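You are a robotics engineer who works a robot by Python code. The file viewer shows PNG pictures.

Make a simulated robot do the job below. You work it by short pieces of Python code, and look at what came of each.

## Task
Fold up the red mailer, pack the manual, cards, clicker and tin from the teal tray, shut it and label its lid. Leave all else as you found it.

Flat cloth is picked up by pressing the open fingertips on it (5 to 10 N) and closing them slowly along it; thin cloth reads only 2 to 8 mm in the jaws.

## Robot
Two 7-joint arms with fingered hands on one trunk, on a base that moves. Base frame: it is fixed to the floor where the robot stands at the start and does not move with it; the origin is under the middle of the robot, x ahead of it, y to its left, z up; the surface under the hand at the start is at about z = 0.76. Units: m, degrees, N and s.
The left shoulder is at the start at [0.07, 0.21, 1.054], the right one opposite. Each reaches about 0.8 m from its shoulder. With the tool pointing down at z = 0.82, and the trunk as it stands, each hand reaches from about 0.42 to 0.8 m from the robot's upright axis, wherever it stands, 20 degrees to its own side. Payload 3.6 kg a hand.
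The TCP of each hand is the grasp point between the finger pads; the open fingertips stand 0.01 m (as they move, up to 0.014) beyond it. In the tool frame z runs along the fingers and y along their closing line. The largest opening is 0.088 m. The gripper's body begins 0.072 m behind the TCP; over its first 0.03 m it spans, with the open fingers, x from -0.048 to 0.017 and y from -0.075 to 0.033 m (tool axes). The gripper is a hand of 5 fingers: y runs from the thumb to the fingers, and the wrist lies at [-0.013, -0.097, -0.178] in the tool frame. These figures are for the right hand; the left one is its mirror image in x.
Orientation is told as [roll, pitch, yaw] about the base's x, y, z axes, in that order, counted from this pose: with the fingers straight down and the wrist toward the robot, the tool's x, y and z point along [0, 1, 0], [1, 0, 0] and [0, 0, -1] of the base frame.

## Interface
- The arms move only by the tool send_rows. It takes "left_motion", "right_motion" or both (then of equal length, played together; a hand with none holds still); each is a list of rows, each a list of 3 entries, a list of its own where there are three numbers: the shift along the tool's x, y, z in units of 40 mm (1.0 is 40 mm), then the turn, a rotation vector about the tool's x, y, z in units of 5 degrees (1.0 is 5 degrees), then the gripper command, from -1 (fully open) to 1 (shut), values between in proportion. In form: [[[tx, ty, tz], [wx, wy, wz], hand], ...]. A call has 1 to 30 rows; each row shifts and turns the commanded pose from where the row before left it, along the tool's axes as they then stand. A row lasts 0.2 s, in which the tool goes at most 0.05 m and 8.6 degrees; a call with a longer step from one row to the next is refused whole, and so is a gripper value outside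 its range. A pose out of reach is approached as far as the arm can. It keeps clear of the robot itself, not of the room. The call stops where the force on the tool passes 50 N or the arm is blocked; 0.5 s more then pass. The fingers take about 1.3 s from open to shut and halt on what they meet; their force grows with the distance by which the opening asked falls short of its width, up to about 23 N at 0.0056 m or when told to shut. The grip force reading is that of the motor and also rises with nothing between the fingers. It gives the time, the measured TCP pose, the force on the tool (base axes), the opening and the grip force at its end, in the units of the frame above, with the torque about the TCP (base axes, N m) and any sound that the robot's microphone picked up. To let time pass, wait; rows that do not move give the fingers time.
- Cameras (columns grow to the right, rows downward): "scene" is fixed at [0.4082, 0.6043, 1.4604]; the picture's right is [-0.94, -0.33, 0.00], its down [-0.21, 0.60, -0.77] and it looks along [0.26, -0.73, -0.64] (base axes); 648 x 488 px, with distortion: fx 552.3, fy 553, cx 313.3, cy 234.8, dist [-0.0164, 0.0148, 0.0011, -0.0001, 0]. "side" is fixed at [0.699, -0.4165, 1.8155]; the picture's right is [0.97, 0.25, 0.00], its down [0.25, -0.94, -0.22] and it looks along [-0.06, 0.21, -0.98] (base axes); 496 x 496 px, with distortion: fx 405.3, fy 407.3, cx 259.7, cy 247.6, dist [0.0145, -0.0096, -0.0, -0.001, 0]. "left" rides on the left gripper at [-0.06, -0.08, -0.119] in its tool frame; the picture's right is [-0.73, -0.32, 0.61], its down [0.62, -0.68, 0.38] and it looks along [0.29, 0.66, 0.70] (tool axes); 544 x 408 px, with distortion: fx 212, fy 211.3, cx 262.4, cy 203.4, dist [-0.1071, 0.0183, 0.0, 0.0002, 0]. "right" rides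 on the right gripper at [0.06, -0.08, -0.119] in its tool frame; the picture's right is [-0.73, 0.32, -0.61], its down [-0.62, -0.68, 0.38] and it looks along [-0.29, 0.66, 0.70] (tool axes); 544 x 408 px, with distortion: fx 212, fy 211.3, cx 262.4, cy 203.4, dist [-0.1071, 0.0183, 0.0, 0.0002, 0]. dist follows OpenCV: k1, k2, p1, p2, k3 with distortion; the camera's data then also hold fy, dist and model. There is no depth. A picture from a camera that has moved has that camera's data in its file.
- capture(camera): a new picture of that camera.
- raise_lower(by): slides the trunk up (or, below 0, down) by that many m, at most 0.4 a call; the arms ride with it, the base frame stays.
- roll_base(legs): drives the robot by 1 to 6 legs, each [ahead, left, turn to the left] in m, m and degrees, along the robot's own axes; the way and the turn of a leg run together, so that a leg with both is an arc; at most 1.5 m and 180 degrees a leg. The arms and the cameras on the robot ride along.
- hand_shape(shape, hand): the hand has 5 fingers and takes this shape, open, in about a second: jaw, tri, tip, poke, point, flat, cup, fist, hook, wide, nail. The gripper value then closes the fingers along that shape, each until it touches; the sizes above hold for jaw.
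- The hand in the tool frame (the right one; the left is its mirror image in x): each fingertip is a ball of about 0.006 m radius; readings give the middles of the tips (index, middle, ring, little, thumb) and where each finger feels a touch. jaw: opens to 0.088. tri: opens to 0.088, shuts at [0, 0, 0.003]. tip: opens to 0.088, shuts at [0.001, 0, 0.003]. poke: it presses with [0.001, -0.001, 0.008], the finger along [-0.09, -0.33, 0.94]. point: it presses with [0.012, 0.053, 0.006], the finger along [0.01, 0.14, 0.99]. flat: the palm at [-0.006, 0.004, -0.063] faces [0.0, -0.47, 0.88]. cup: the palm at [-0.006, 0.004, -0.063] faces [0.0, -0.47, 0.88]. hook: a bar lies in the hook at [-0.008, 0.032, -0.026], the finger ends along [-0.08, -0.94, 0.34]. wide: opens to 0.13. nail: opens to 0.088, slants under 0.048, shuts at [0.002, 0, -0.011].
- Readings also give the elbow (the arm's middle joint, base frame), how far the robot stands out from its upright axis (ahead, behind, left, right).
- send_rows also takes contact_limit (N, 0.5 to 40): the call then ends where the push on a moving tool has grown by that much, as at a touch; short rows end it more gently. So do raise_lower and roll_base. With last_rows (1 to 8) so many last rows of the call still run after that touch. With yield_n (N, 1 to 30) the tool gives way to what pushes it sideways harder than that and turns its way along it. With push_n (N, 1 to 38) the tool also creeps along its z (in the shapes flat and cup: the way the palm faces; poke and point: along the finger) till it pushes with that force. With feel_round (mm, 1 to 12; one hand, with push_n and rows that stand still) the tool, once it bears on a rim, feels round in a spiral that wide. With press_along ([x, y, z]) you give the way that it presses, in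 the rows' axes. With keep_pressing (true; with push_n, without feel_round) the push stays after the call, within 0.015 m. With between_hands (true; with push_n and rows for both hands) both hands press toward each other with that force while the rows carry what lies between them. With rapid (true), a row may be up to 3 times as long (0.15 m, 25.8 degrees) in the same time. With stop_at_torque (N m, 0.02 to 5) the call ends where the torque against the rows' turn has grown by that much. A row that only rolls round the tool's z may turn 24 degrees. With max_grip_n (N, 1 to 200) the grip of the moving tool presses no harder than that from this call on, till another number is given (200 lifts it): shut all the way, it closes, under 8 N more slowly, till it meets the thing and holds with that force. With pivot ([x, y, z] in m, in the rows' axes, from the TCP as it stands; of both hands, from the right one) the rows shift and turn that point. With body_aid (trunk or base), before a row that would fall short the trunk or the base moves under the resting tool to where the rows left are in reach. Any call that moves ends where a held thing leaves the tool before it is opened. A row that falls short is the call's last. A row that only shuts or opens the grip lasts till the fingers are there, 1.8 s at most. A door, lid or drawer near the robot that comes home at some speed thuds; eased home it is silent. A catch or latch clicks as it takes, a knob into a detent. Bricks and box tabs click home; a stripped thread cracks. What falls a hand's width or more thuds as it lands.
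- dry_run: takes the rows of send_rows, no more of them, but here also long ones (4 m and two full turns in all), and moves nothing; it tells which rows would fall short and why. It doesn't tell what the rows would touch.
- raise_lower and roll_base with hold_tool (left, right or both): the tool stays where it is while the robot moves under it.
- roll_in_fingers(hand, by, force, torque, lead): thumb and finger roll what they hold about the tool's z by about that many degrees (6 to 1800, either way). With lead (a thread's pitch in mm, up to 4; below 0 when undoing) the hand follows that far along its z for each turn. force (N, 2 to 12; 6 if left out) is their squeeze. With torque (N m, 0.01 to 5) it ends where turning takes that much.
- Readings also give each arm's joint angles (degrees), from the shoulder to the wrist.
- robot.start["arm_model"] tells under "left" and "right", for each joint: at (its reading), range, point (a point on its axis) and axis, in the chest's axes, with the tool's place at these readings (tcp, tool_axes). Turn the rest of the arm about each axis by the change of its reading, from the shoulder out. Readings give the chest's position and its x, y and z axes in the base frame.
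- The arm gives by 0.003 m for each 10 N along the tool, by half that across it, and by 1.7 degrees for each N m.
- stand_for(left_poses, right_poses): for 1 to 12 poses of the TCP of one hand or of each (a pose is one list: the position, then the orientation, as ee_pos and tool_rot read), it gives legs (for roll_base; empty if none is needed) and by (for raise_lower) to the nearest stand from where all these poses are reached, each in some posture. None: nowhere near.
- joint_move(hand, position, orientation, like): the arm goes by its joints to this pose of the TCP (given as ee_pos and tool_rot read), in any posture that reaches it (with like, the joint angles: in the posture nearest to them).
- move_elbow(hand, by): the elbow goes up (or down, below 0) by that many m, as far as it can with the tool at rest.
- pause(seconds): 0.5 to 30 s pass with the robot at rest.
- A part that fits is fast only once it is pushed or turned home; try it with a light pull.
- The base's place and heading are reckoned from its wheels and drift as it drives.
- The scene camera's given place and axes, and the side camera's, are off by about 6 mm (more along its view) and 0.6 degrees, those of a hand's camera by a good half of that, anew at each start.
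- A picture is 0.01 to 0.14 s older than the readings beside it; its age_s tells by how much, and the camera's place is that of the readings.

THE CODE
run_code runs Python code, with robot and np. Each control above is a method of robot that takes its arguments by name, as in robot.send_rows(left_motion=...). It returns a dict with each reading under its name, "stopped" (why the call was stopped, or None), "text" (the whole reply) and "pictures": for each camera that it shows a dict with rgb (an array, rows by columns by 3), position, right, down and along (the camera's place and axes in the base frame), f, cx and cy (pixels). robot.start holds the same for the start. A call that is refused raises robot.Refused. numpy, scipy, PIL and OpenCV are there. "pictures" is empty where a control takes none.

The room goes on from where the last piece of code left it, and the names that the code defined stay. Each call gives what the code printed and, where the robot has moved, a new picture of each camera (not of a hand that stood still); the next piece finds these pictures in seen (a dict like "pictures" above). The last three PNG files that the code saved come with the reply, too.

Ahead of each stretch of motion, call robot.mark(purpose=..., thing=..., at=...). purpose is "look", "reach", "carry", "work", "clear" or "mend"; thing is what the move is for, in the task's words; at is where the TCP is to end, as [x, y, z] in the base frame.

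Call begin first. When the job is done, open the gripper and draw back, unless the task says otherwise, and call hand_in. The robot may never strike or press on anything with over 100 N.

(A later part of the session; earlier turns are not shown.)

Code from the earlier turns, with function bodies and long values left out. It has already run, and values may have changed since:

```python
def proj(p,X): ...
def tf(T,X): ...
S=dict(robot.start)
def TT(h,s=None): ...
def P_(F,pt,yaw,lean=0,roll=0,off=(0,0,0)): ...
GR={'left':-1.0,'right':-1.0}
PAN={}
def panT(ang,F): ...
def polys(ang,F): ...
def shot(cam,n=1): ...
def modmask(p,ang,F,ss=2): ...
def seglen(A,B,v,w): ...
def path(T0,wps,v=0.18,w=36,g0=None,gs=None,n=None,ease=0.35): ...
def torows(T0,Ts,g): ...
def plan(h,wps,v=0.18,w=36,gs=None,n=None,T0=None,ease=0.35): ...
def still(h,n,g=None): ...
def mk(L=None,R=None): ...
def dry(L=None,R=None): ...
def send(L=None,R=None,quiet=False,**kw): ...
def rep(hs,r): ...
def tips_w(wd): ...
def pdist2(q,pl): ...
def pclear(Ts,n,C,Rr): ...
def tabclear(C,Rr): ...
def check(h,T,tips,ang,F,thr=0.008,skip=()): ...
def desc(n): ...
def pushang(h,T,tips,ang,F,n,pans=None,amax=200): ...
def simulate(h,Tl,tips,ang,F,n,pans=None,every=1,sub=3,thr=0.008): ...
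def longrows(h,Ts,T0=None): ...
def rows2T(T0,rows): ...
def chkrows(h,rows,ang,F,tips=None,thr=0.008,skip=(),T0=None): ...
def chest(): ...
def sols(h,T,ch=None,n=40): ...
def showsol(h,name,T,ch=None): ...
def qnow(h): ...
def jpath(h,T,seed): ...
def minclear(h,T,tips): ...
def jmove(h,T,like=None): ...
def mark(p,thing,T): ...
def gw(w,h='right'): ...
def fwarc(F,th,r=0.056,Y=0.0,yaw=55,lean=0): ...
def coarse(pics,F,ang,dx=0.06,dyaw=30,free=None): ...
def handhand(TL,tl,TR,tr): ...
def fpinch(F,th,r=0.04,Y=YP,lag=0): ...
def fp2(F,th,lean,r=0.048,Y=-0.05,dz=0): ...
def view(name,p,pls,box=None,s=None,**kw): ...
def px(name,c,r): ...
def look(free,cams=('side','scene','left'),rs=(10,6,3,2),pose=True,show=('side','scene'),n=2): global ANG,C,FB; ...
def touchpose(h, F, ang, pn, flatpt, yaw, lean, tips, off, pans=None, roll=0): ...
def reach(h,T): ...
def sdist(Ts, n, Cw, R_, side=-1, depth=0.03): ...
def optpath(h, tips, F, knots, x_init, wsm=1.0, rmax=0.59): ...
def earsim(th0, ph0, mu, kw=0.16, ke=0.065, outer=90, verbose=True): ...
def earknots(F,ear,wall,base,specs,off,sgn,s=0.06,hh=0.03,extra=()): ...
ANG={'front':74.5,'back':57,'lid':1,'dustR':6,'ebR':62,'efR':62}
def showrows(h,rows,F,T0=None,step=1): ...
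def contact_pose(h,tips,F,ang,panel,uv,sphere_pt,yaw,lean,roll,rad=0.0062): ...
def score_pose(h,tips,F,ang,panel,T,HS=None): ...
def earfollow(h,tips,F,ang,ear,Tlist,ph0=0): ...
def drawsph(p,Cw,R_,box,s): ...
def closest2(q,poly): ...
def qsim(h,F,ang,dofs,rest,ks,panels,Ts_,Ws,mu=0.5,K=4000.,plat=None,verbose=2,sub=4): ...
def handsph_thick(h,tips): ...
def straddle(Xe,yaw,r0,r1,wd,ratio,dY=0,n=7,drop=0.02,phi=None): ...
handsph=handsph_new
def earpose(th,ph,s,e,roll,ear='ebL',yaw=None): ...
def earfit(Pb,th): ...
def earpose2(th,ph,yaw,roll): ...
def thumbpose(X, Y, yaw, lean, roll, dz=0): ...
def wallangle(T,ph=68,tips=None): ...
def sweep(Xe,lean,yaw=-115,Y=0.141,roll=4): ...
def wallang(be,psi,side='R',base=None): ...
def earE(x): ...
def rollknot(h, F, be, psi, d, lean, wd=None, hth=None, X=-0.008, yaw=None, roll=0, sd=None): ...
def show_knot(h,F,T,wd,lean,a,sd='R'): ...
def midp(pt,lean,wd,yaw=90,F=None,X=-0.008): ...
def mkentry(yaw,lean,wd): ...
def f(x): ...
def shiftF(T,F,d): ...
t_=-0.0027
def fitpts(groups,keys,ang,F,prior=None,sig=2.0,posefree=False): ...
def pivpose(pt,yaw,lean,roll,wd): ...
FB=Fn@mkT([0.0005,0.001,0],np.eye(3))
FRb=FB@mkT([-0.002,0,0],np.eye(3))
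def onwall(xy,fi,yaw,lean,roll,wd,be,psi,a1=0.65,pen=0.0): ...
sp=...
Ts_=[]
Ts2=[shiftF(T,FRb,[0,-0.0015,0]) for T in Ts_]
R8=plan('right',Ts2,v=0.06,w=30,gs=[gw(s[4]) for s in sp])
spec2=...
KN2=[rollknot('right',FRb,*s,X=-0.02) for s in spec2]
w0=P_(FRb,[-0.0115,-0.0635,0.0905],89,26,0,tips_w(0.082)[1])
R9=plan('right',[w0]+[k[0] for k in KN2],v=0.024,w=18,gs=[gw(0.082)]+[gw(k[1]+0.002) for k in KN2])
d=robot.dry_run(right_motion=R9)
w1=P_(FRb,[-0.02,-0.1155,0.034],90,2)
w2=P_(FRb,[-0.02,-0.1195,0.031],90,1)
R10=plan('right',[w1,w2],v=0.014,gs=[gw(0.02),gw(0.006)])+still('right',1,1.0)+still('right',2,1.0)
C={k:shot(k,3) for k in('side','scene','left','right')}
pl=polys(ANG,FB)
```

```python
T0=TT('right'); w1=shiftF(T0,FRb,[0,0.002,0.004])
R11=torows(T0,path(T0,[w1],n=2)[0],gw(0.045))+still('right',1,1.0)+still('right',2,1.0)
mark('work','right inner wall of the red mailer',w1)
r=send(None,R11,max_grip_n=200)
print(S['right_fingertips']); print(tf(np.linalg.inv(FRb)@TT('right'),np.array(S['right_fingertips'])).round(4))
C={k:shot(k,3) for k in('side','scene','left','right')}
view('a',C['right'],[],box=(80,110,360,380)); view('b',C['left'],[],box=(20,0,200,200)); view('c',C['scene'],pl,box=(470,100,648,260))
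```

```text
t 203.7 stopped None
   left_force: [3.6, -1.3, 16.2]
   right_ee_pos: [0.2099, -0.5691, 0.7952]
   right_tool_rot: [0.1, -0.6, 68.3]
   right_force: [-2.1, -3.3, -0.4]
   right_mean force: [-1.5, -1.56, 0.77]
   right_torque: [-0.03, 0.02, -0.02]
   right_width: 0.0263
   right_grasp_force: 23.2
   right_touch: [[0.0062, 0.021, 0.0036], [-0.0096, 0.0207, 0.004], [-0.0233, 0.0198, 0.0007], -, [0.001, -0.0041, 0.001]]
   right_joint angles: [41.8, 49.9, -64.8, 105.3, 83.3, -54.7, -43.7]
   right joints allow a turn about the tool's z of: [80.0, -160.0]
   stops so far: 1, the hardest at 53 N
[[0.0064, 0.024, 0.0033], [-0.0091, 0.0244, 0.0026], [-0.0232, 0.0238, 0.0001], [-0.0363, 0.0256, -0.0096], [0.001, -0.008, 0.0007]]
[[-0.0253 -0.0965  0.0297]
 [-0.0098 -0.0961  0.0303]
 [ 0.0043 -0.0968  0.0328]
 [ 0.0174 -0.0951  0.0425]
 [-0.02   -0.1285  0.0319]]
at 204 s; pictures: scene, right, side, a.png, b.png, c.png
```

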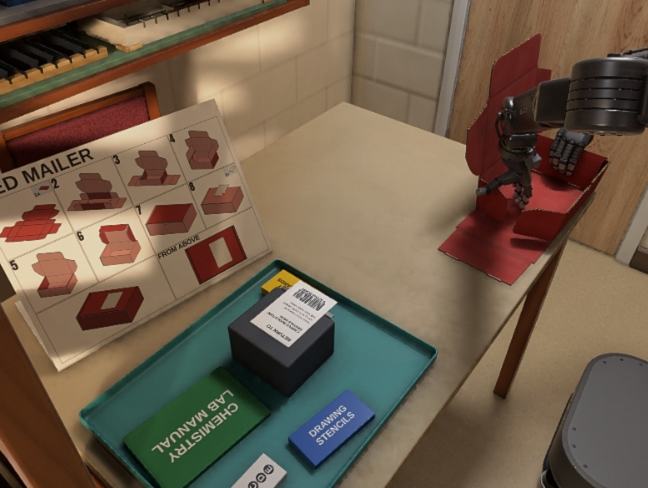

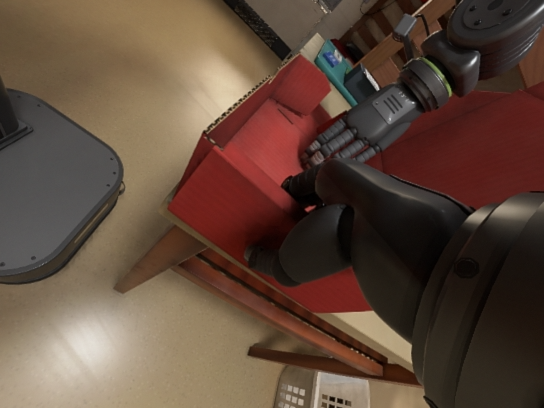

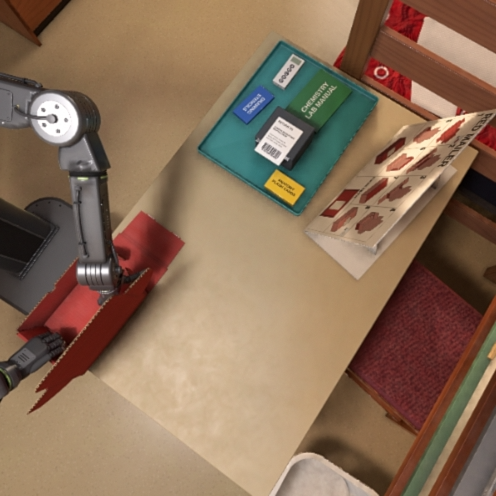

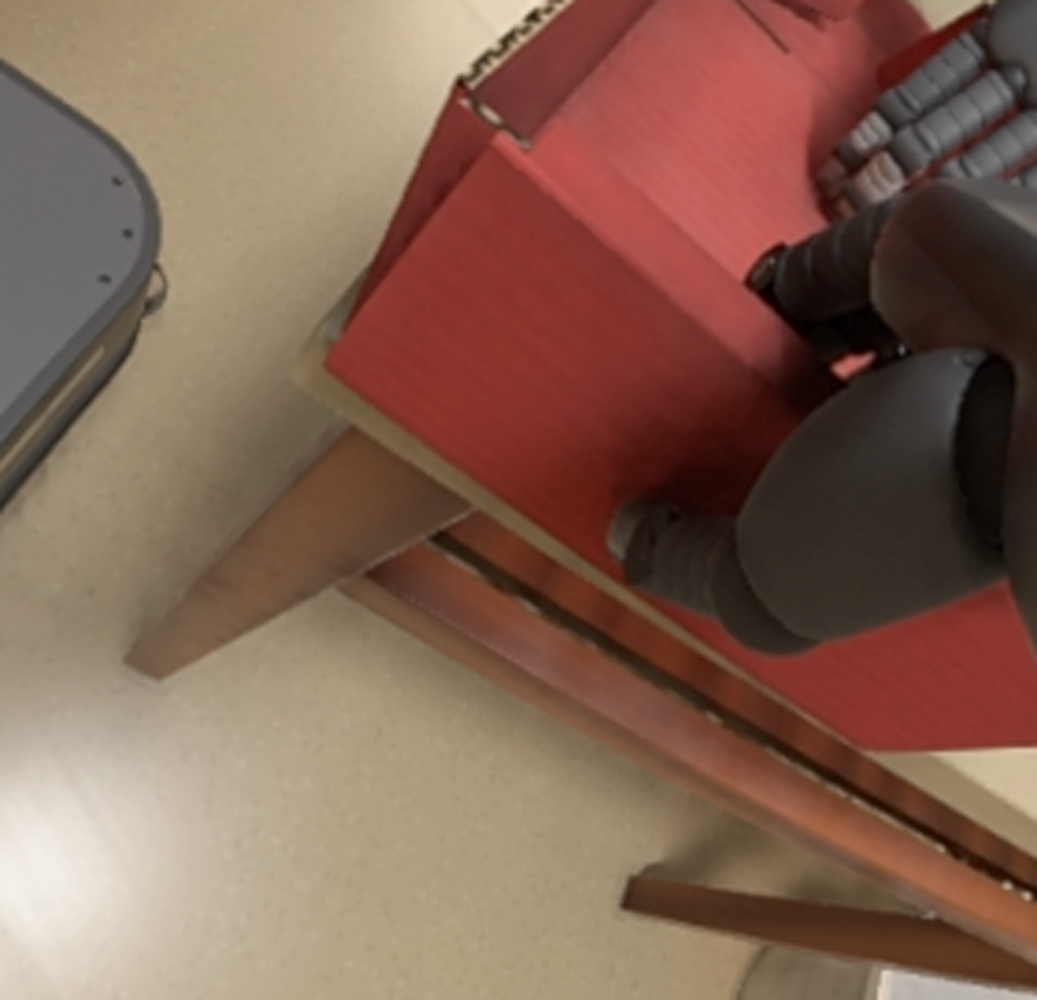

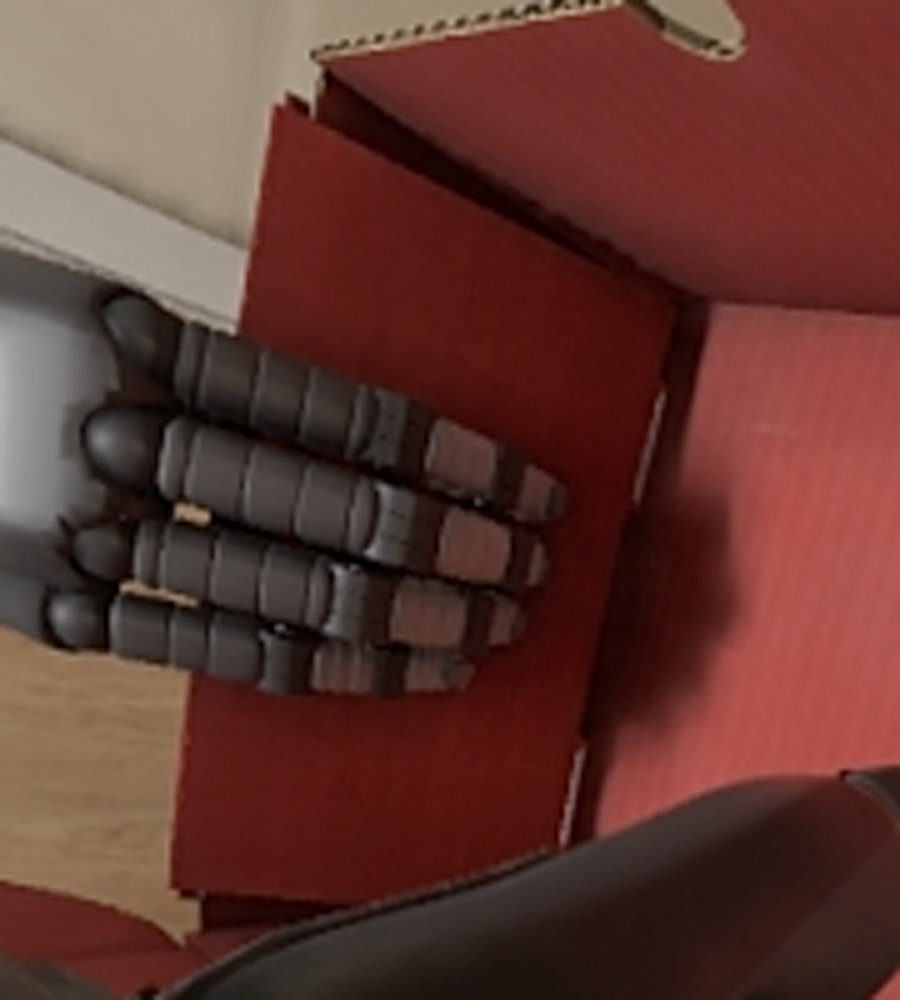

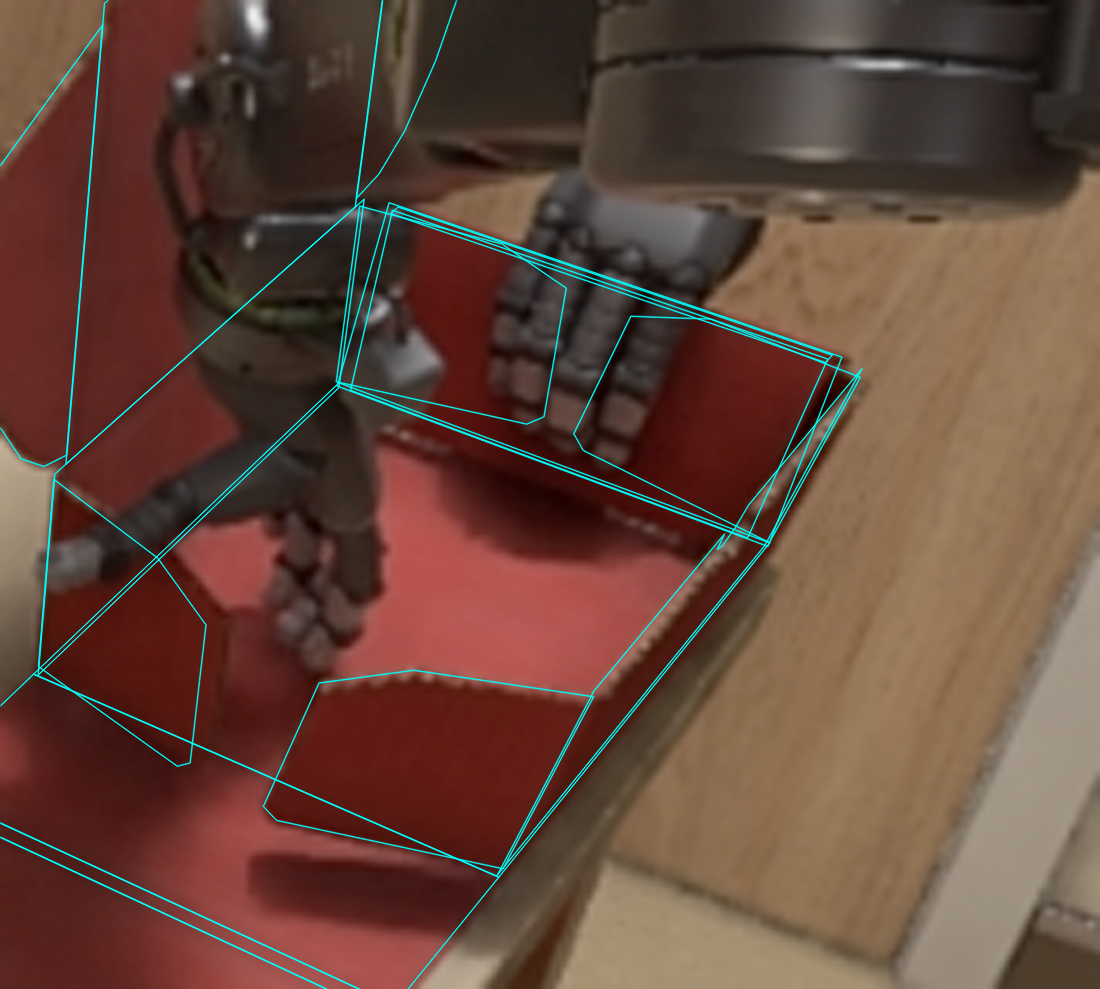

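```python
C={k:shot(k,4) for k in('side','scene','left','right')}
def gam(p,g=0.6):
    q=dict(p); q['rgb']=(255*(p['rgb']/255.)**g).astype(np.uint8); return q
view('a',gam(C['left']),[],box=(120,40,180,185)); view('b',gam(C['right']),[],box=(190,115,250,175)); view('c',gam(C['left']),[],box=(55,0,115,50))
```

```text
at 204 s; pictures: a.png, b.png, c.png
```

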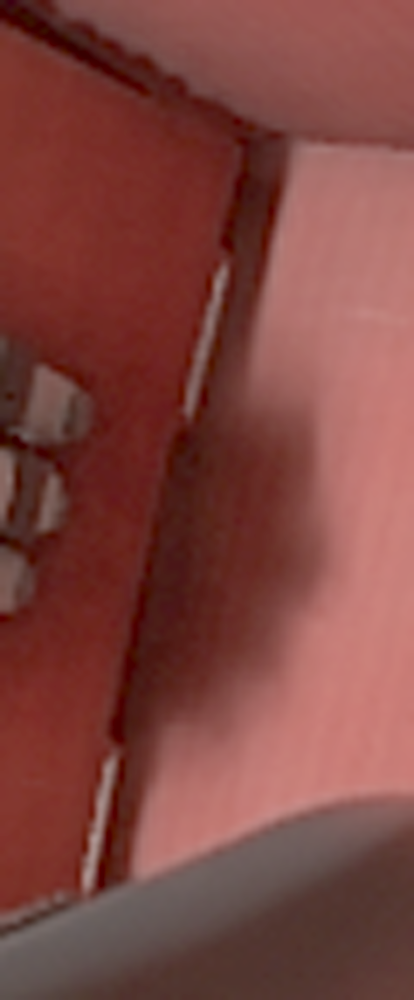

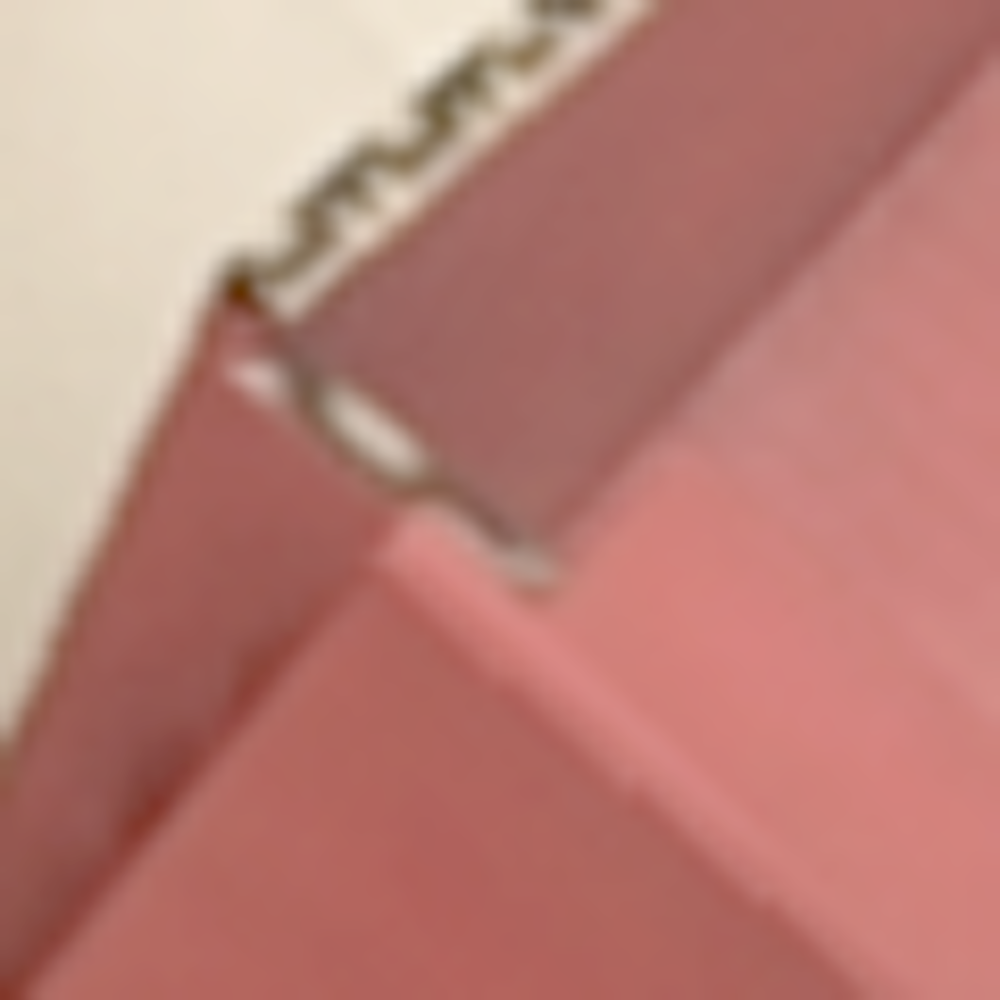

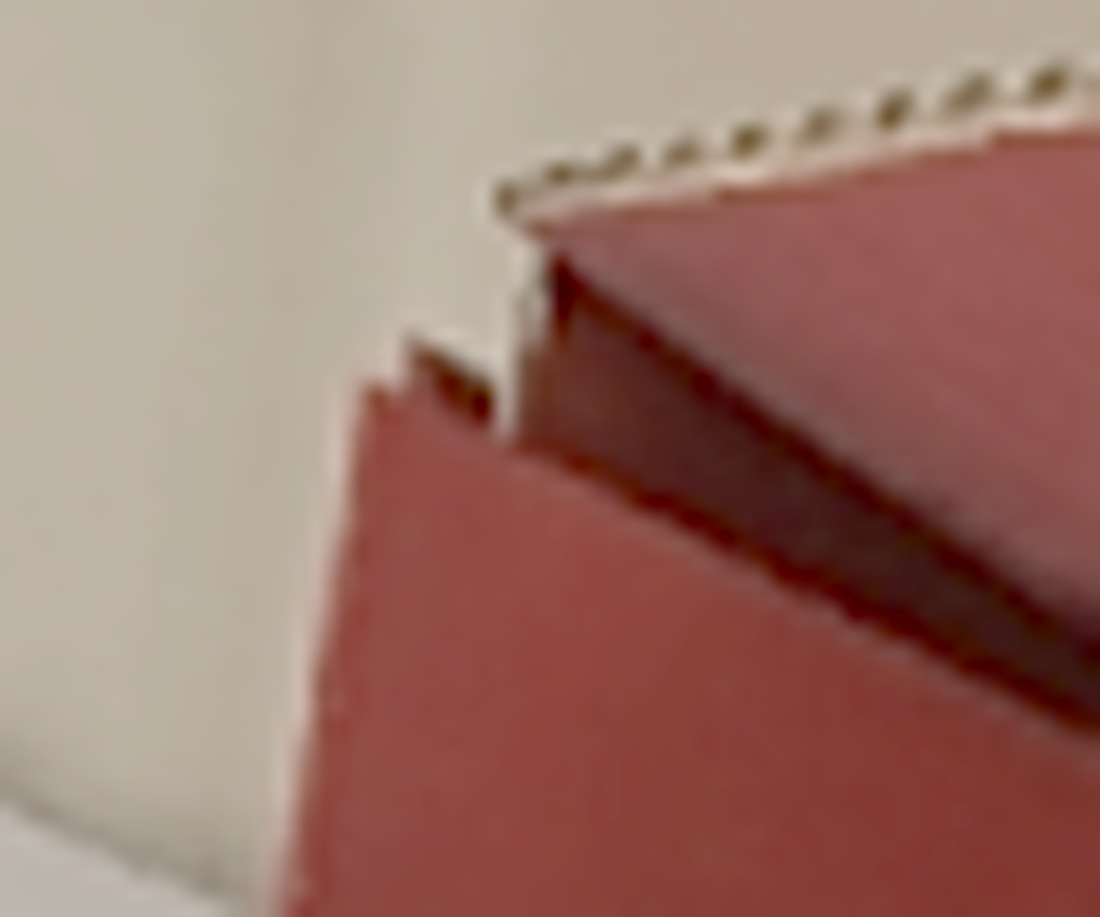

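```python
import inspect
C={c:shot(c,3) for c in ('scene','side','left','right')}
from PIL import Image
for c in ('left','right'):
    p=gam(C[c],0.7)
    im=Image.fromarray(np.clip(p['rgb'],0,255).astype(np.uint8)).resize((544*2,408*2),Image.BICUBIC)
    im.save(f'v_{c}.png')
uv=proj(C['scene'],tf(FB,np.array([[0,-0.1,0.04]])))
print(uv, proj(C['side'],tf(FB,np.array([[0,-0.1,0.04]]))))
c0=np.array(uv).ravel()
view('sc',gam(C['scene'],0.7),[],box=(int(c0[0]-70),int(c0[1]-50),int(c0[0]+70),int(c0[1]+70)),s=7)
```

```text
[[559.1766 163.0223]] [[ 57.706  346.5087]]
at 204 s; pictures: v_left.png, v_right.png, sc.png
```

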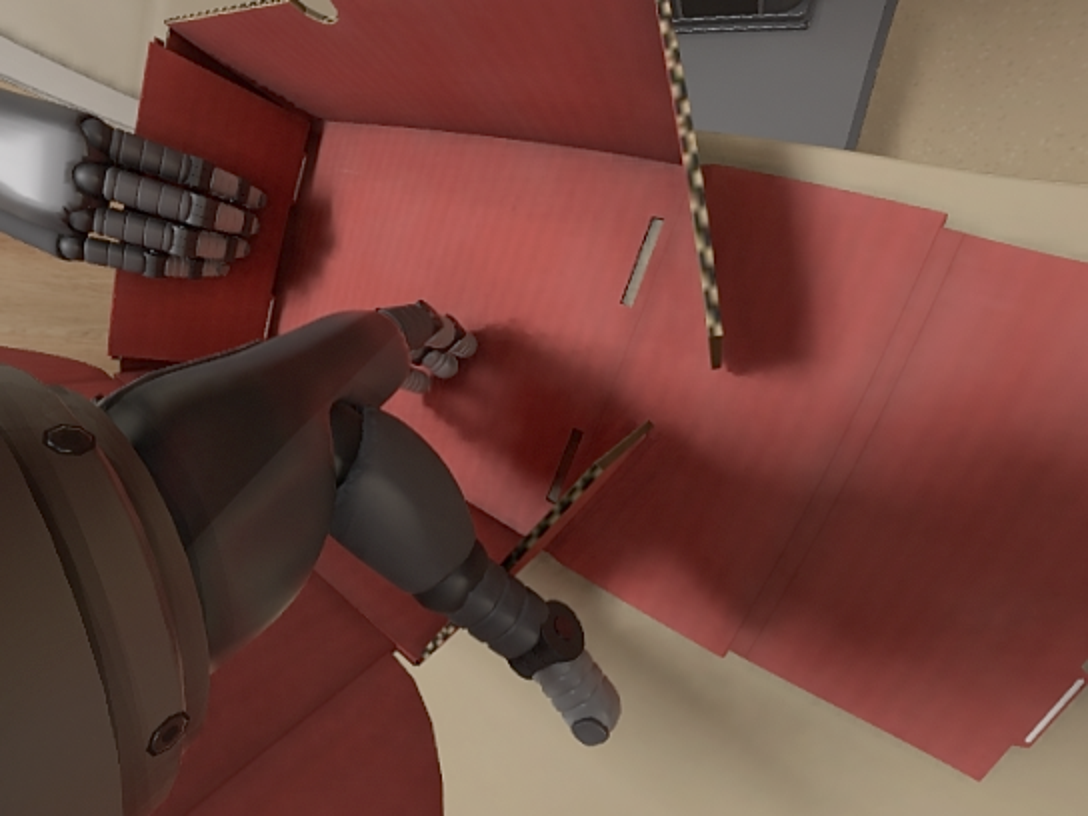

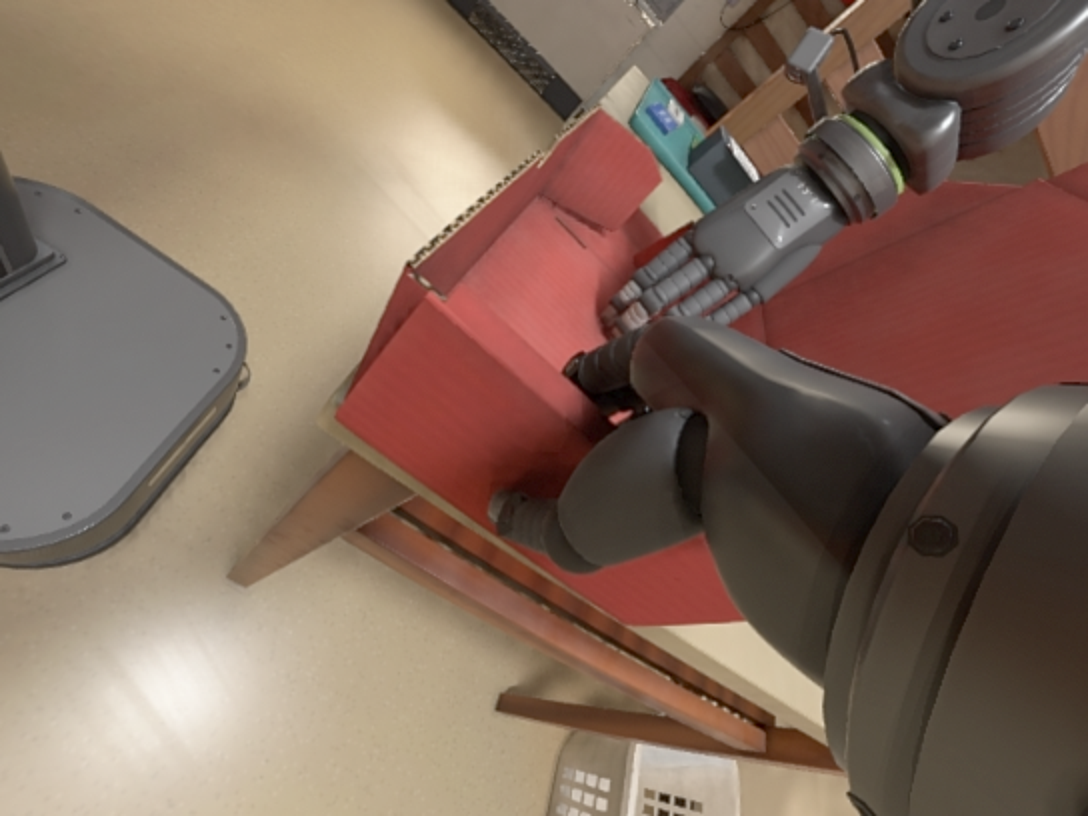

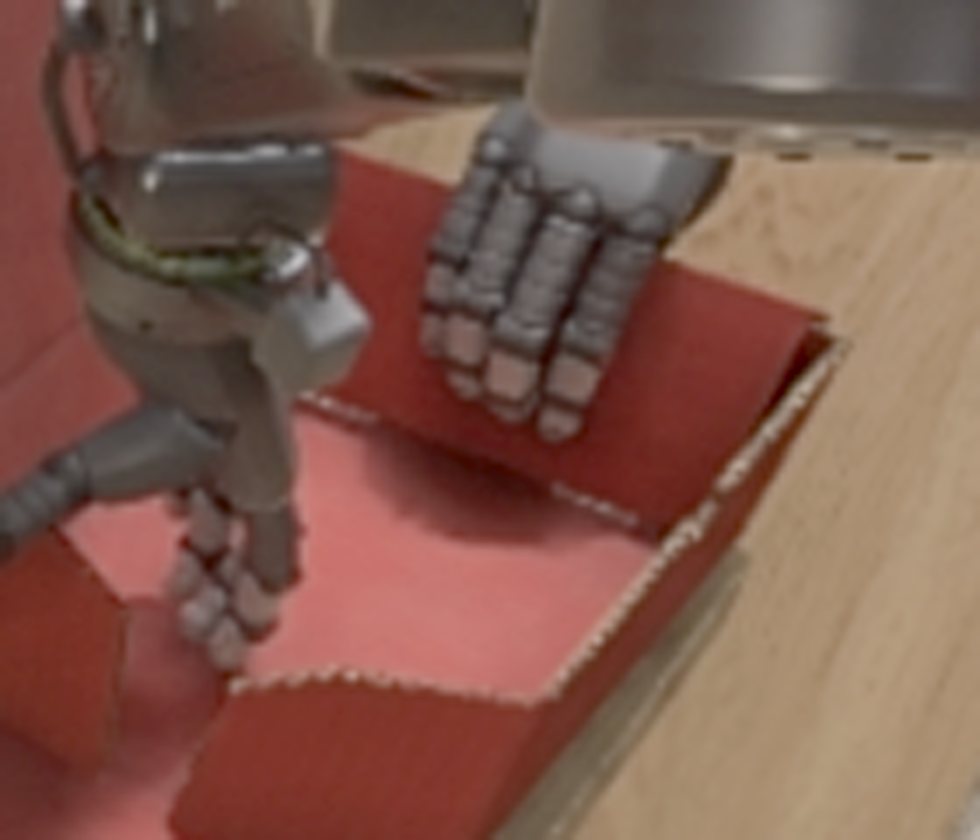

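```python
view('l1',gam(C['left'],0.6),[],box=(60,5,180,85),s=9)
view('l2',gam(C['left'],0.6),[],box=(40,120,160,200),s=9)
view('r1',gam(C['right'],0.7),[],box=(150,110,260,220),s=9)
```

```text
at 204 s; pictures: l1.png, l2.png, r1.png
```

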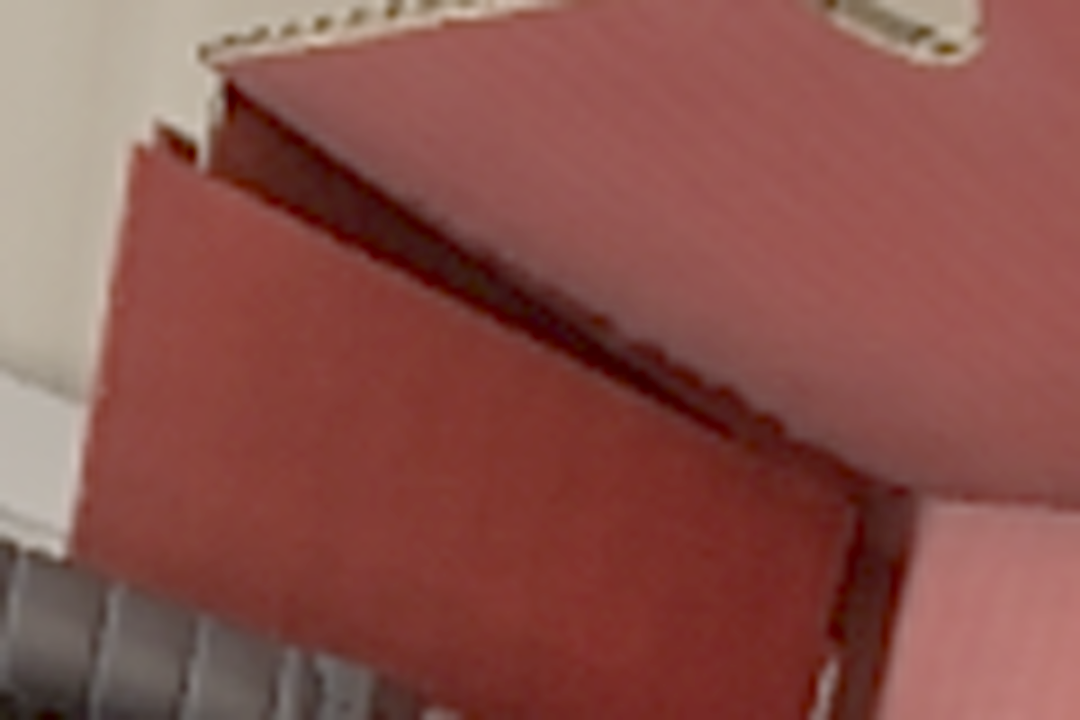

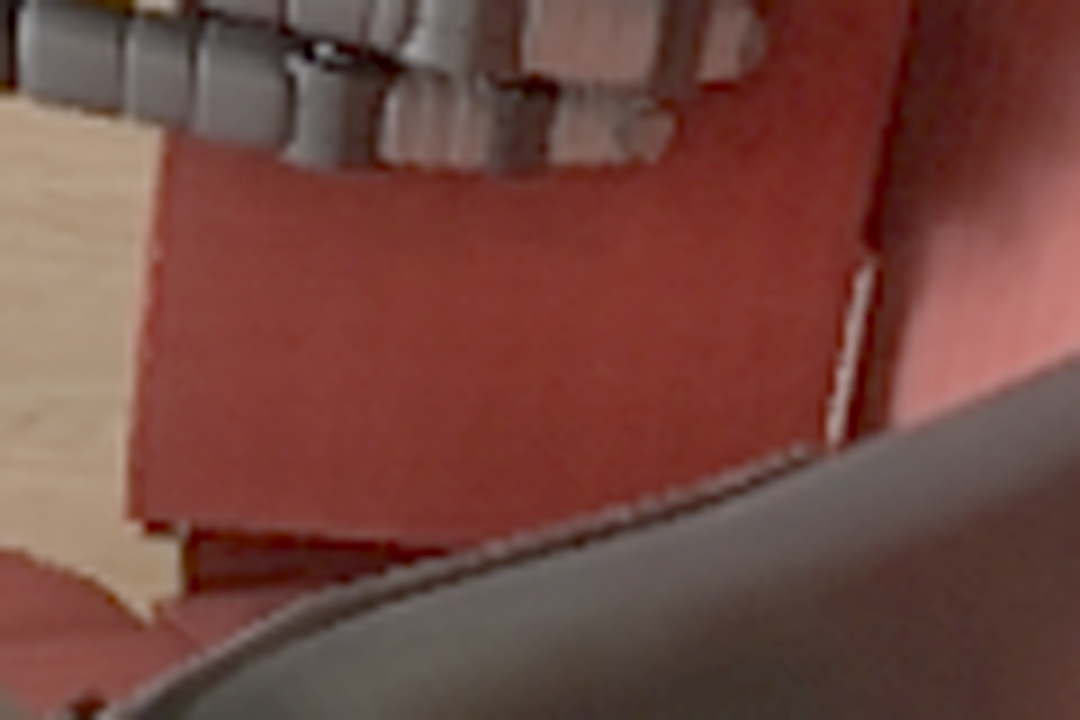

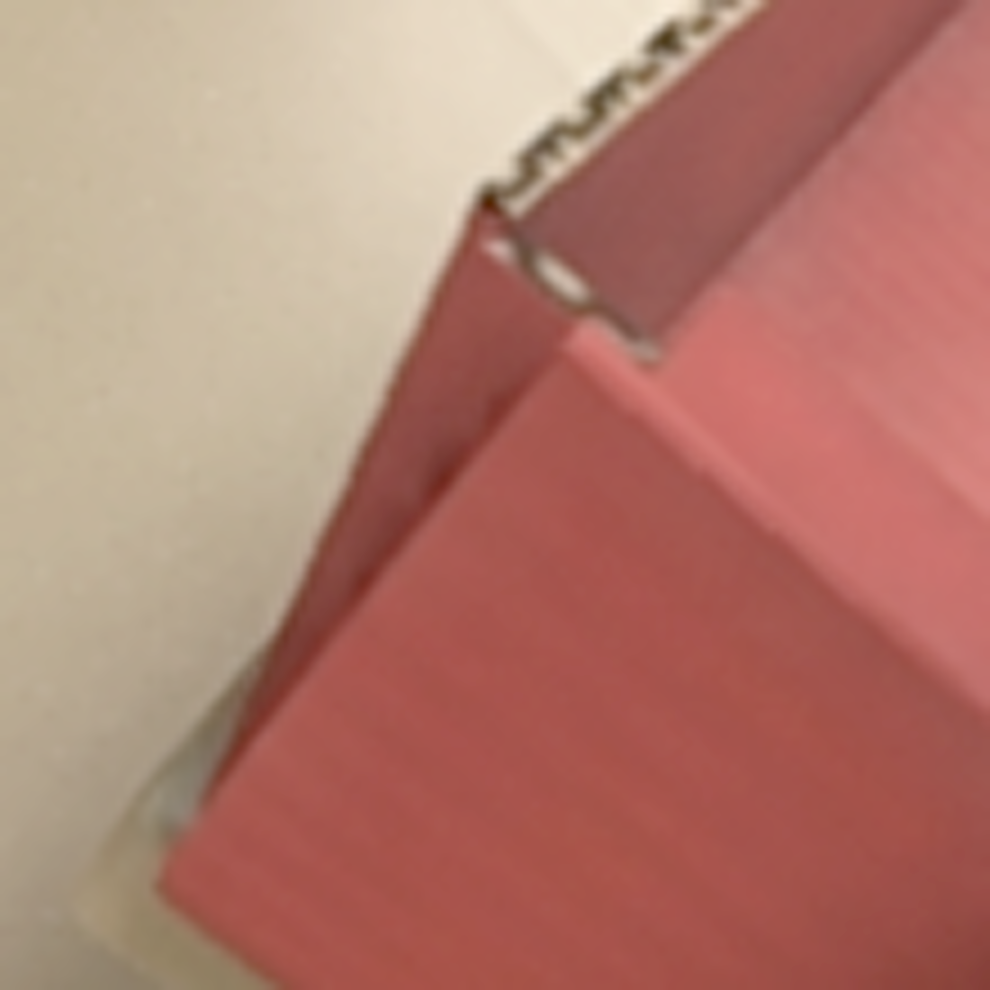

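```python
print(t_)
gL=[('inR',(-0.0785,-0.208,t_),px('l1',135,148)),
    ('inR',(-0.0752,-0.2843,t_),px('l1',855,508)),
    ('inR',(0.0785,-0.208,t_),px('l2',128,518)),
    ('front',(-0.1601,-0.1205,0),px('l1',222,70)),
    ('outR',(-0.0818,-0.2015,0),px('l1',160,125)),
   ]
gR=[('outR',(-0.0818,-0.2015,t_),px('r1',563,350)),
    ('outR',(-0.0818,-0.1222,t_),px('r1',160,885)),
    ('front',(-0.1601,-0.1205,t_),px('r1',485,190)),
   ]
a0=dict(ANG); a0.update(outR=90,topR=85,inR=78)
try:
    a,so=fitpts([gL,gR],['outR','topR','inR','front'],a0,FB,sig=2.0)
    print({k:round(float(a[k]),1) for k in ['outR','topR','inR','front']}); print(so.x if hasattr(so,'x') else so)
except Exception as e:
    import traceback; traceback.print_exc()
Ts=panT(a,np.eye(4))
for nm,pt in [('inR',(0,-0.2843,0)),('inR',(0,-0.2843,t_)),('inR',(0,-0.2873,0)),('inR',(0,-0.208,0)),('inR',(0,-0.208,t_)),('outR',(0,-0.2015,0))]:
    print(nm,pt,tf(Ts[nm],np.array([pt])).round(4))
```

```text
-0.0027
{'outR': 87.2, 'topR': 57.9, 'inR': 107.2, 'front': 84.5} offs [ 0.1  0.7 -1.4 -3.8  1.5 -0. ] rms 0.77
{'outR': 87.2, 'topR': 57.9, 'inR': 107.2, 'front': 84.5}
[ 87.2219  57.9427 107.2371  84.4669   0.0623   0.719   -1.352   -3.8175   1.5265  -0.01  ]
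inR (0, -0.2843, 0) [[ 0.     -0.0986  0.0089]]
inR (0, -0.2843, -0.0027) [[ 0.     -0.096   0.0097]]
inR (0, -0.2873, 0) [[ 0.     -0.0977  0.006 ]]
inR (0, -0.208, 0) [[ 0.     -0.1217  0.0816]]
inR (0, -0.208, -0.0027) [[ 0.     -0.1191  0.0824]]
outR (0, -0.2015, 0) [[ 0.     -0.125   0.0783]]
at 204 s; pictures: none, as the robot has not moved
```

```python
pr=shot('right',8); pl=shot('left',8)
def enh(p,box,ch=None,lo=2,hi=98):
    q=dict(p); rgb=p['rgb'].astype(float)
    x0,y0,x1,y1=box
    sub=rgb[y0:y1,x0:x1]
    l=np.percentile(sub,lo,axis=(0,1)); h=np.percentile(sub,hi,axis=(0,1))
    q['rgb']=np.clip((rgb-l)/(h-l)*255,0,255).astype(np.uint8); return q
bx=(195,125,275,205)
view('r1',enh(pr,(215,140,260,185)),[],box=bx,s=12)
def edges(a,F,names=('outR','topR','inR','efR','ebR')):
    Ts=panT(a,F); out=[]
    for n in names:
        P=PAN[n]['poly'].copy(); P[:,2]=t_
        out.append(tf(Ts[n],P))
    return out
for a1 in (60,90,110):
    aa=dict(a); aa.update(outR=89,topR=a1,inR=163-a1)
    Ts=panT(aa,FB)
    pts=[('outR',(-0.0818,-0.2015,t_)),('outR',(-0.0818,-0.2015,0)),('topR',(-0.0785,-0.2015,t_)),('topR',(-0.0785,-0.208,t_)),('inR',(-0.0785,-0.208,t_))]
    print(a1,[((np.array(proj(pr,tf(Ts[n],np.array([q])))).ravel()-np.array(bx[:2]))*12).round(0).tolist() for n,q in pts])
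```

```text
60 [[301.0, 344.0], [332.0, 308.0], [395.0, 370.0], [498.0, 249.0], [511.0, 232.0]]
90 [[301.0, 344.0], [332.0, 308.0], [407.0, 355.0], [477.0, 270.0], [478.0, 266.0]]
110 [[301.0, 344.0], [332.0, 308.0], [412.0, 348.0], [449.0, 299.0], [446.0, 301.0]]
at 204 s; pictures: r1.png
```

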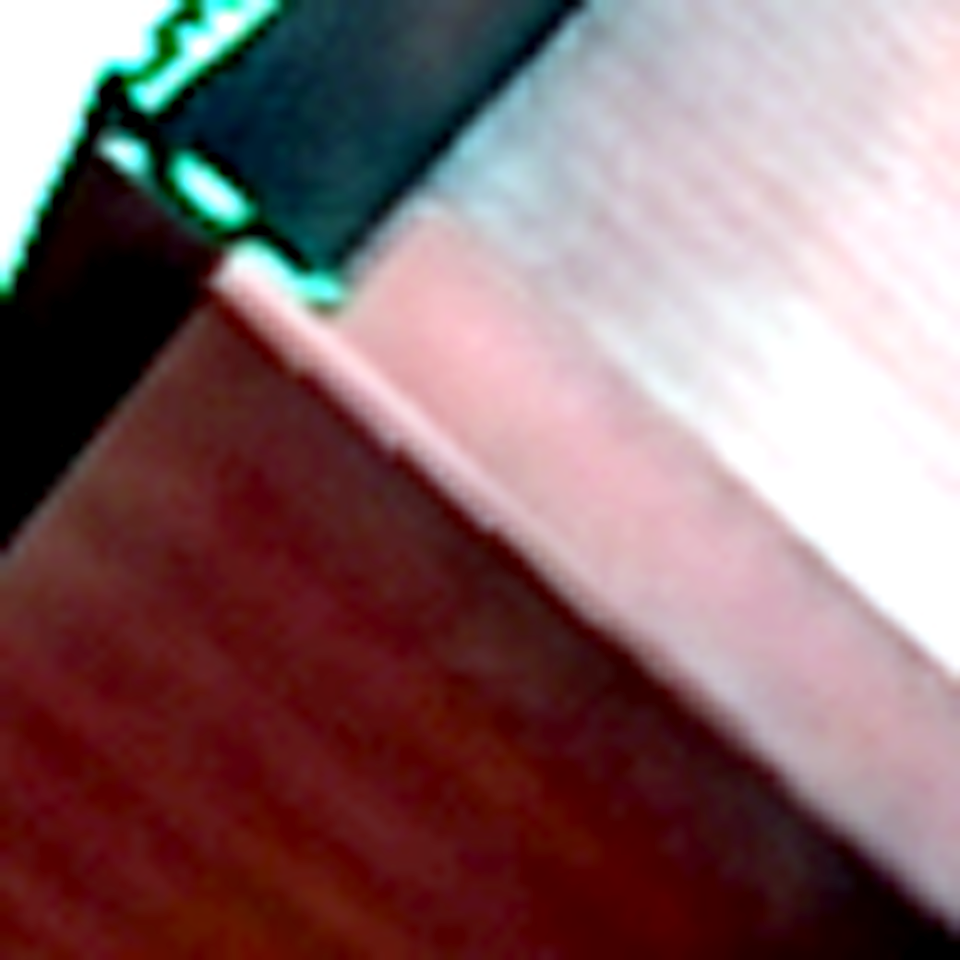

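```python
def wall2d(be,a1,psi):
    r=np.radians
    H0=np.array([-0.1222,-0.001]); d=lambda a:np.array([-np.cos(r(a)),np.sin(r(a))]); no=lambda a:np.array([-np.sin(r(a)),-np.cos(r(a))])
    H1=H0+0.0793*d(be); H2=H1+0.0065*d(be+a1)
    return dict(H0=H0,H1=H1,H2=H2,u=d(be+psi),nin=no(be+psi),nout=no(be),uo=d(be),ns=no(be+a1))
def pressknot(be,a1,psi,ytop=0.004,gap=0.0,side='R',F=None,X=-0.02,tgap=0.0):
    # palm plane on inner hinge, fingertips on inner wall, thumb on outer wall
    w=wall2d(be,a1,psi)
    from scipy.optimize import least_squares
    def res(x):
        Y,z,le,wd=x; le_=np.radians(le)
        ez=np.array([np.sin(le_),-np.cos(le_)]); ey=np.array([np.cos(le_),np.sin(le_)]); o=np.array([Y,z])
        tp=np.array(tips_w(max(wd,0.0)))
        f=o+tp[1,1]*ey+tp[1,2]*ez; th=o+tp[4,1]*ey+tp[4,2]*ez
        q=np.array([(w['H2']-o)@ey,(w['H2']-o)@ez])
        return [ (f-w['H2'])@w['nin']-0.0017-0.0045, (th-w['H0'])@w['nout']-0.0017-0.0045-tgap,
                 (q-np.array([0.004,-0.063]))@np.array([-0.47,0.88])-0.0017-gap, q[0]-ytop]
    s=least_squares(res,[-0.11,0.02,10,0.03],x_scale=[0.01,0.01,5,0.01]); return s.x
for be,a1,psi in [(88,60,153),(89,90,153),(89,90,162),(90,90,170),(90,90,180)]:
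    print(be,a1,psi,pressknot(be,a1,psi).round(4))
print(np.array(tips_w(0.04)), np.array(tips_w(0.008)), gw(0.04,'right'))
T=TT('right'); Tb=np.linalg.inv(FRb)@T; print(Tb.round(4))
print((np.linalg.inv(FRb)@P_(FRb,(-0.02,-0.105,0.02),90,14)).round(3))
Cw,R_=handsph('right',np.array(tips_w(0.04)))[:2]
print(len(Cw)); 
idx=[i for i in range(len(Cw)) if Cw[i][2]<-0.035 and Cw[i][2]>-0.1]
print(np.c_[np.array(Cw)[idx],np.array(R_)[idx]].round(3))
```

```text
88 60 153 [-0.1057  0.0221 16.7329  0.0366]
89 90 153 [-0.1048  0.0185 15.361   0.0374]
89 90 162 [-0.1094  0.0177 10.947   0.0267]
90 90 170 [-0.1133  0.0171  6.0157  0.0174]
90 90 180 [-0.1185  0.0172  1.088   0.006 ]
[[ 0.005   0.0255  0.0025]
 [-0.009   0.026   0.003 ]
 [-0.023   0.026   0.    ]
 [-0.036   0.0262 -0.0127]
 [ 0.     -0.0265  0.0021]] [[ 0.005   0.0099  0.0029]
 [-0.009   0.01    0.003 ]
 [-0.023   0.01    0.    ]
 [-0.036   0.0116 -0.0105]
 [ 0.     -0.0109  0.0028]] 0.3846153846153846
[[-1.      0.0028 -0.0017 -0.019 ]
 [ 0.0028  0.9999  0.0105 -0.1205]
 [ 0.0017  0.0105 -0.9999  0.0327]
 [ 0.      0.      0.      1.    ]]
[[-1.     0.     0.    -0.02 ]
 [ 0.     0.97   0.242 -0.105]
 [ 0.     0.242 -0.97   0.02 ]
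 [ 0.     0.     0.     1.   ]]
162
[[ 0.009  0.022 -0.06   0.008]
 [ 0.009  0.025 -0.055  0.008]
 [ 0.008  0.028 -0.05   0.008]
 [ 0.008  0.03  -0.045  0.008]
 [ 0.008  0.033 -0.04   0.008]
 [-0.009  0.026 -0.06   0.008]
 [-0.009  0.029 -0.055  0.008]
 [-0.009  0.033 -0.05   0.008]
 [-0.009  0.036 -0.044  0.008]
 [-0.009  0.04  -0.039  0.008]
 [-0.025  0.022 -0.061  0.008]
 [-0.025  0.025 -0.056  0.008]
 [-0.025  0.028 -0.051  0.008]
 [-0.024  0.031 -0.046  0.008]
 [-0.024  0.035 -0.041  0.008]
 [-0.024  0.038 -0.037  0.008]
 [-0.04   0.014 -0.062  0.008]
 [-0.04   0.017 -0.058  0.008]
 [-0.039  0.02  -0.055  0.008]
 [-0.039  0.024 -0.051  0.008]
 [-0.039  0.027 -0.048  0.008]
 [-0.038  0.03  -0.044  0.008]
 [-0.038  0.033 -0.041  0.008]
 [-0.038  0.033 -0.041  0.007]
 [-0.038  0.032 -0.037  0.007]
 [ 0.007  0.022 -0.066  0.011]
 [ 0.006  0.016 -0.069  0.011]
 [ 0.006  0.011 -0.072  0.011]
 [ 0.005  0.006 -0.075  0.012]
 [ 0.005  0.001 -0.078  0.012]
 [ 0.004 -0.004 -0.081  0.012]
 [ 0.004 -0.009 -0.084  0.012]
 [ 0.003 -0.014 -0.087  0.012]
 [ 0.002 -0.019 -0.09   0.013]
 [ 0.002 -0.024 -0.093  0.013]
 [ 0.001 -0.03  -0.096  0.013]
 [-0.002  0.024 -0.065  0.011]
 [-0.002  0.019 -0.068  0.011]
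 [-0.003  0.013 -0.071  0.011]
 [-0.003  0.008 -0.074  0.012]
 [-0.003  0.003 -0.077  0.012]
 [-0.004 -0.003 -0.08   0.012]
 [-0.004 -0.008 -0.083  0.012]
 [-0.004 -0.013 -0.086  0.012]
 [-0.005 -0.019 -0.089  0.013]
 [-0.005 -0.024 -0.093  0.013]
 [-0.006 -0.03  -0.096  0.013]
 [-0.011  0.024 -0.065  0.011]
 [-0.011  0.019 -0.068  0.011]
 [-0.011  0.013 -0.071  0.011]
 [-0.011  0.008 -0.074  0.012]
 [-0.012  0.003 -0.077  0.012]
 [-0.012 -0.003 -0.08   0.012]
 [-0.012 -0.008 -0.083  0.012]
 [-0.012 -0.013 -0.086  0.012]
 [-0.012 -0.019 -0.089  0.013]
 [-0.012 -0.024 -0.093  0.013]
 [-0.012 -0.03  -0.096  0.013]
 [-0.02   0.022 -0.066  0.011]
 [-0.02   0.017 -0.069  0.011]
 [-0.02   0.012 -0.072  0.011]
 [-0.02   0.007 -0.075  0.012]
 [-0.02   0.002 -0.078  0.012]
 [-0.02  -0.004 -0.081  0.012]
 [-0.019 -0.009 -0.084  0.012]
 [-0.019 -0.014 -0.087  0.012]
 [-0.019 -0.019 -0.09   0.013]
 [-0.019 -0.024 -0.093  0.013]
 [-0.019 -0.03  -0.096  0.013]
 [-0.029  0.019 -0.068  0.011]
 [-0.029  0.014 -0.07   0.011]
 [-0.028  0.009 -0.073  0.011]
 [-0.028  0.004 -0.076  0.012]
 [-0.028 -0.    -0.079  0.012]
 [-0.027 -0.005 -0.082  0.012]
 [-0.027 -0.01  -0.084  0.012]
 [-0.027 -0.015 -0.087  0.012]
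 [-0.026 -0.02  -0.09   0.013]
 [-0.026 -0.025 -0.093  0.013]
 [-0.026 -0.03  -0.096  0.013]
 [-0.037  0.014 -0.07   0.011]
 [-0.036  0.01  -0.072  0.011]
 [-0.036  0.006 -0.075  0.011]
 [-0.035  0.001 -0.078  0.012]
 [-0.035 -0.003 -0.08   0.012]
 [-0.034 -0.008 -0.083  0.012]
 [-0.034 -0.012 -0.085  0.012]
 [-0.033 -0.016 -0.088  0.012]
 [-0.033 -0.021 -0.091  0.013]
 [-0.032 -0.025 -0.093  0.013]
 [-0.032 -0.03  -0.096  0.013]
 [ 0.004 -0.022 -0.078  0.011]
 [ 0.004 -0.023 -0.072  0.012]
 [ 0.003 -0.024 -0.067  0.012]
 [ 0.003 -0.025 -0.061  0.012]
 [ 0.003 -0.025 -0.061  0.012]
 [ 0.003 -0.026 -0.054  0.011]
 [ 0.002 -0.028 -0.047  0.01 ]
 [ 0.002 -0.029 -0.041  0.009]
 [ 0.002 -0.029 -0.041  0.008]
 [ 0.002 -0.029 -0.036  0.008]
 [-0.013 -0.066 -0.1    0.013]]
at 204 s; pictures: none, as the robot has not moved
```

```python
Tk=P_(FRb,(-0.019,-0.1060,0.026),90,15)
g1=gw(0.036,'right')
rows=plan('right',[Tk],n=4,gs=[g1])
for r in rows: r[2]=g1
showrows('right',rows,FRb)
print(reach('right',Tk))
dry(R=rows)
```

```text
0 tcp [-0.019 -0.118  0.032] mid [-0.01  -0.094  0.03 ] th [-0.019 -0.143  0.028] [ 0. -3. 90.] 0.036 reach 0.414
1 tcp [-0.019 -0.113  0.029] mid [-0.01  -0.089  0.03 ] th [-0.019 -0.137  0.024] [ 0. -8. 90.] 0.036 reach 0.420
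2 tcp [-0.019 -0.108  0.027] mid [-0.01  -0.084  0.029] th [-0.019 -0.132  0.019] [  0. -13.  90.] 0.036 reach 0.427
3 tcp [-0.019 -0.106  0.026] mid [-0.01  -0.082  0.029] th [-0.019 -0.129  0.018] [  0. -15.  90.] 0.036 reach 0.430
0.42989853645419085
DRY 0 4 every row is in reach
right fingertips at the last pose, as now bent (base frame): [[0.218, -0.53, 0.794], [0.233, -0.534, 0.794], [0.245, -0.541, 0.797], [0.257, -0.546, 0.807], [0.212, -0.561, 0.787]]
at 204 s; pictures: scene, side
```

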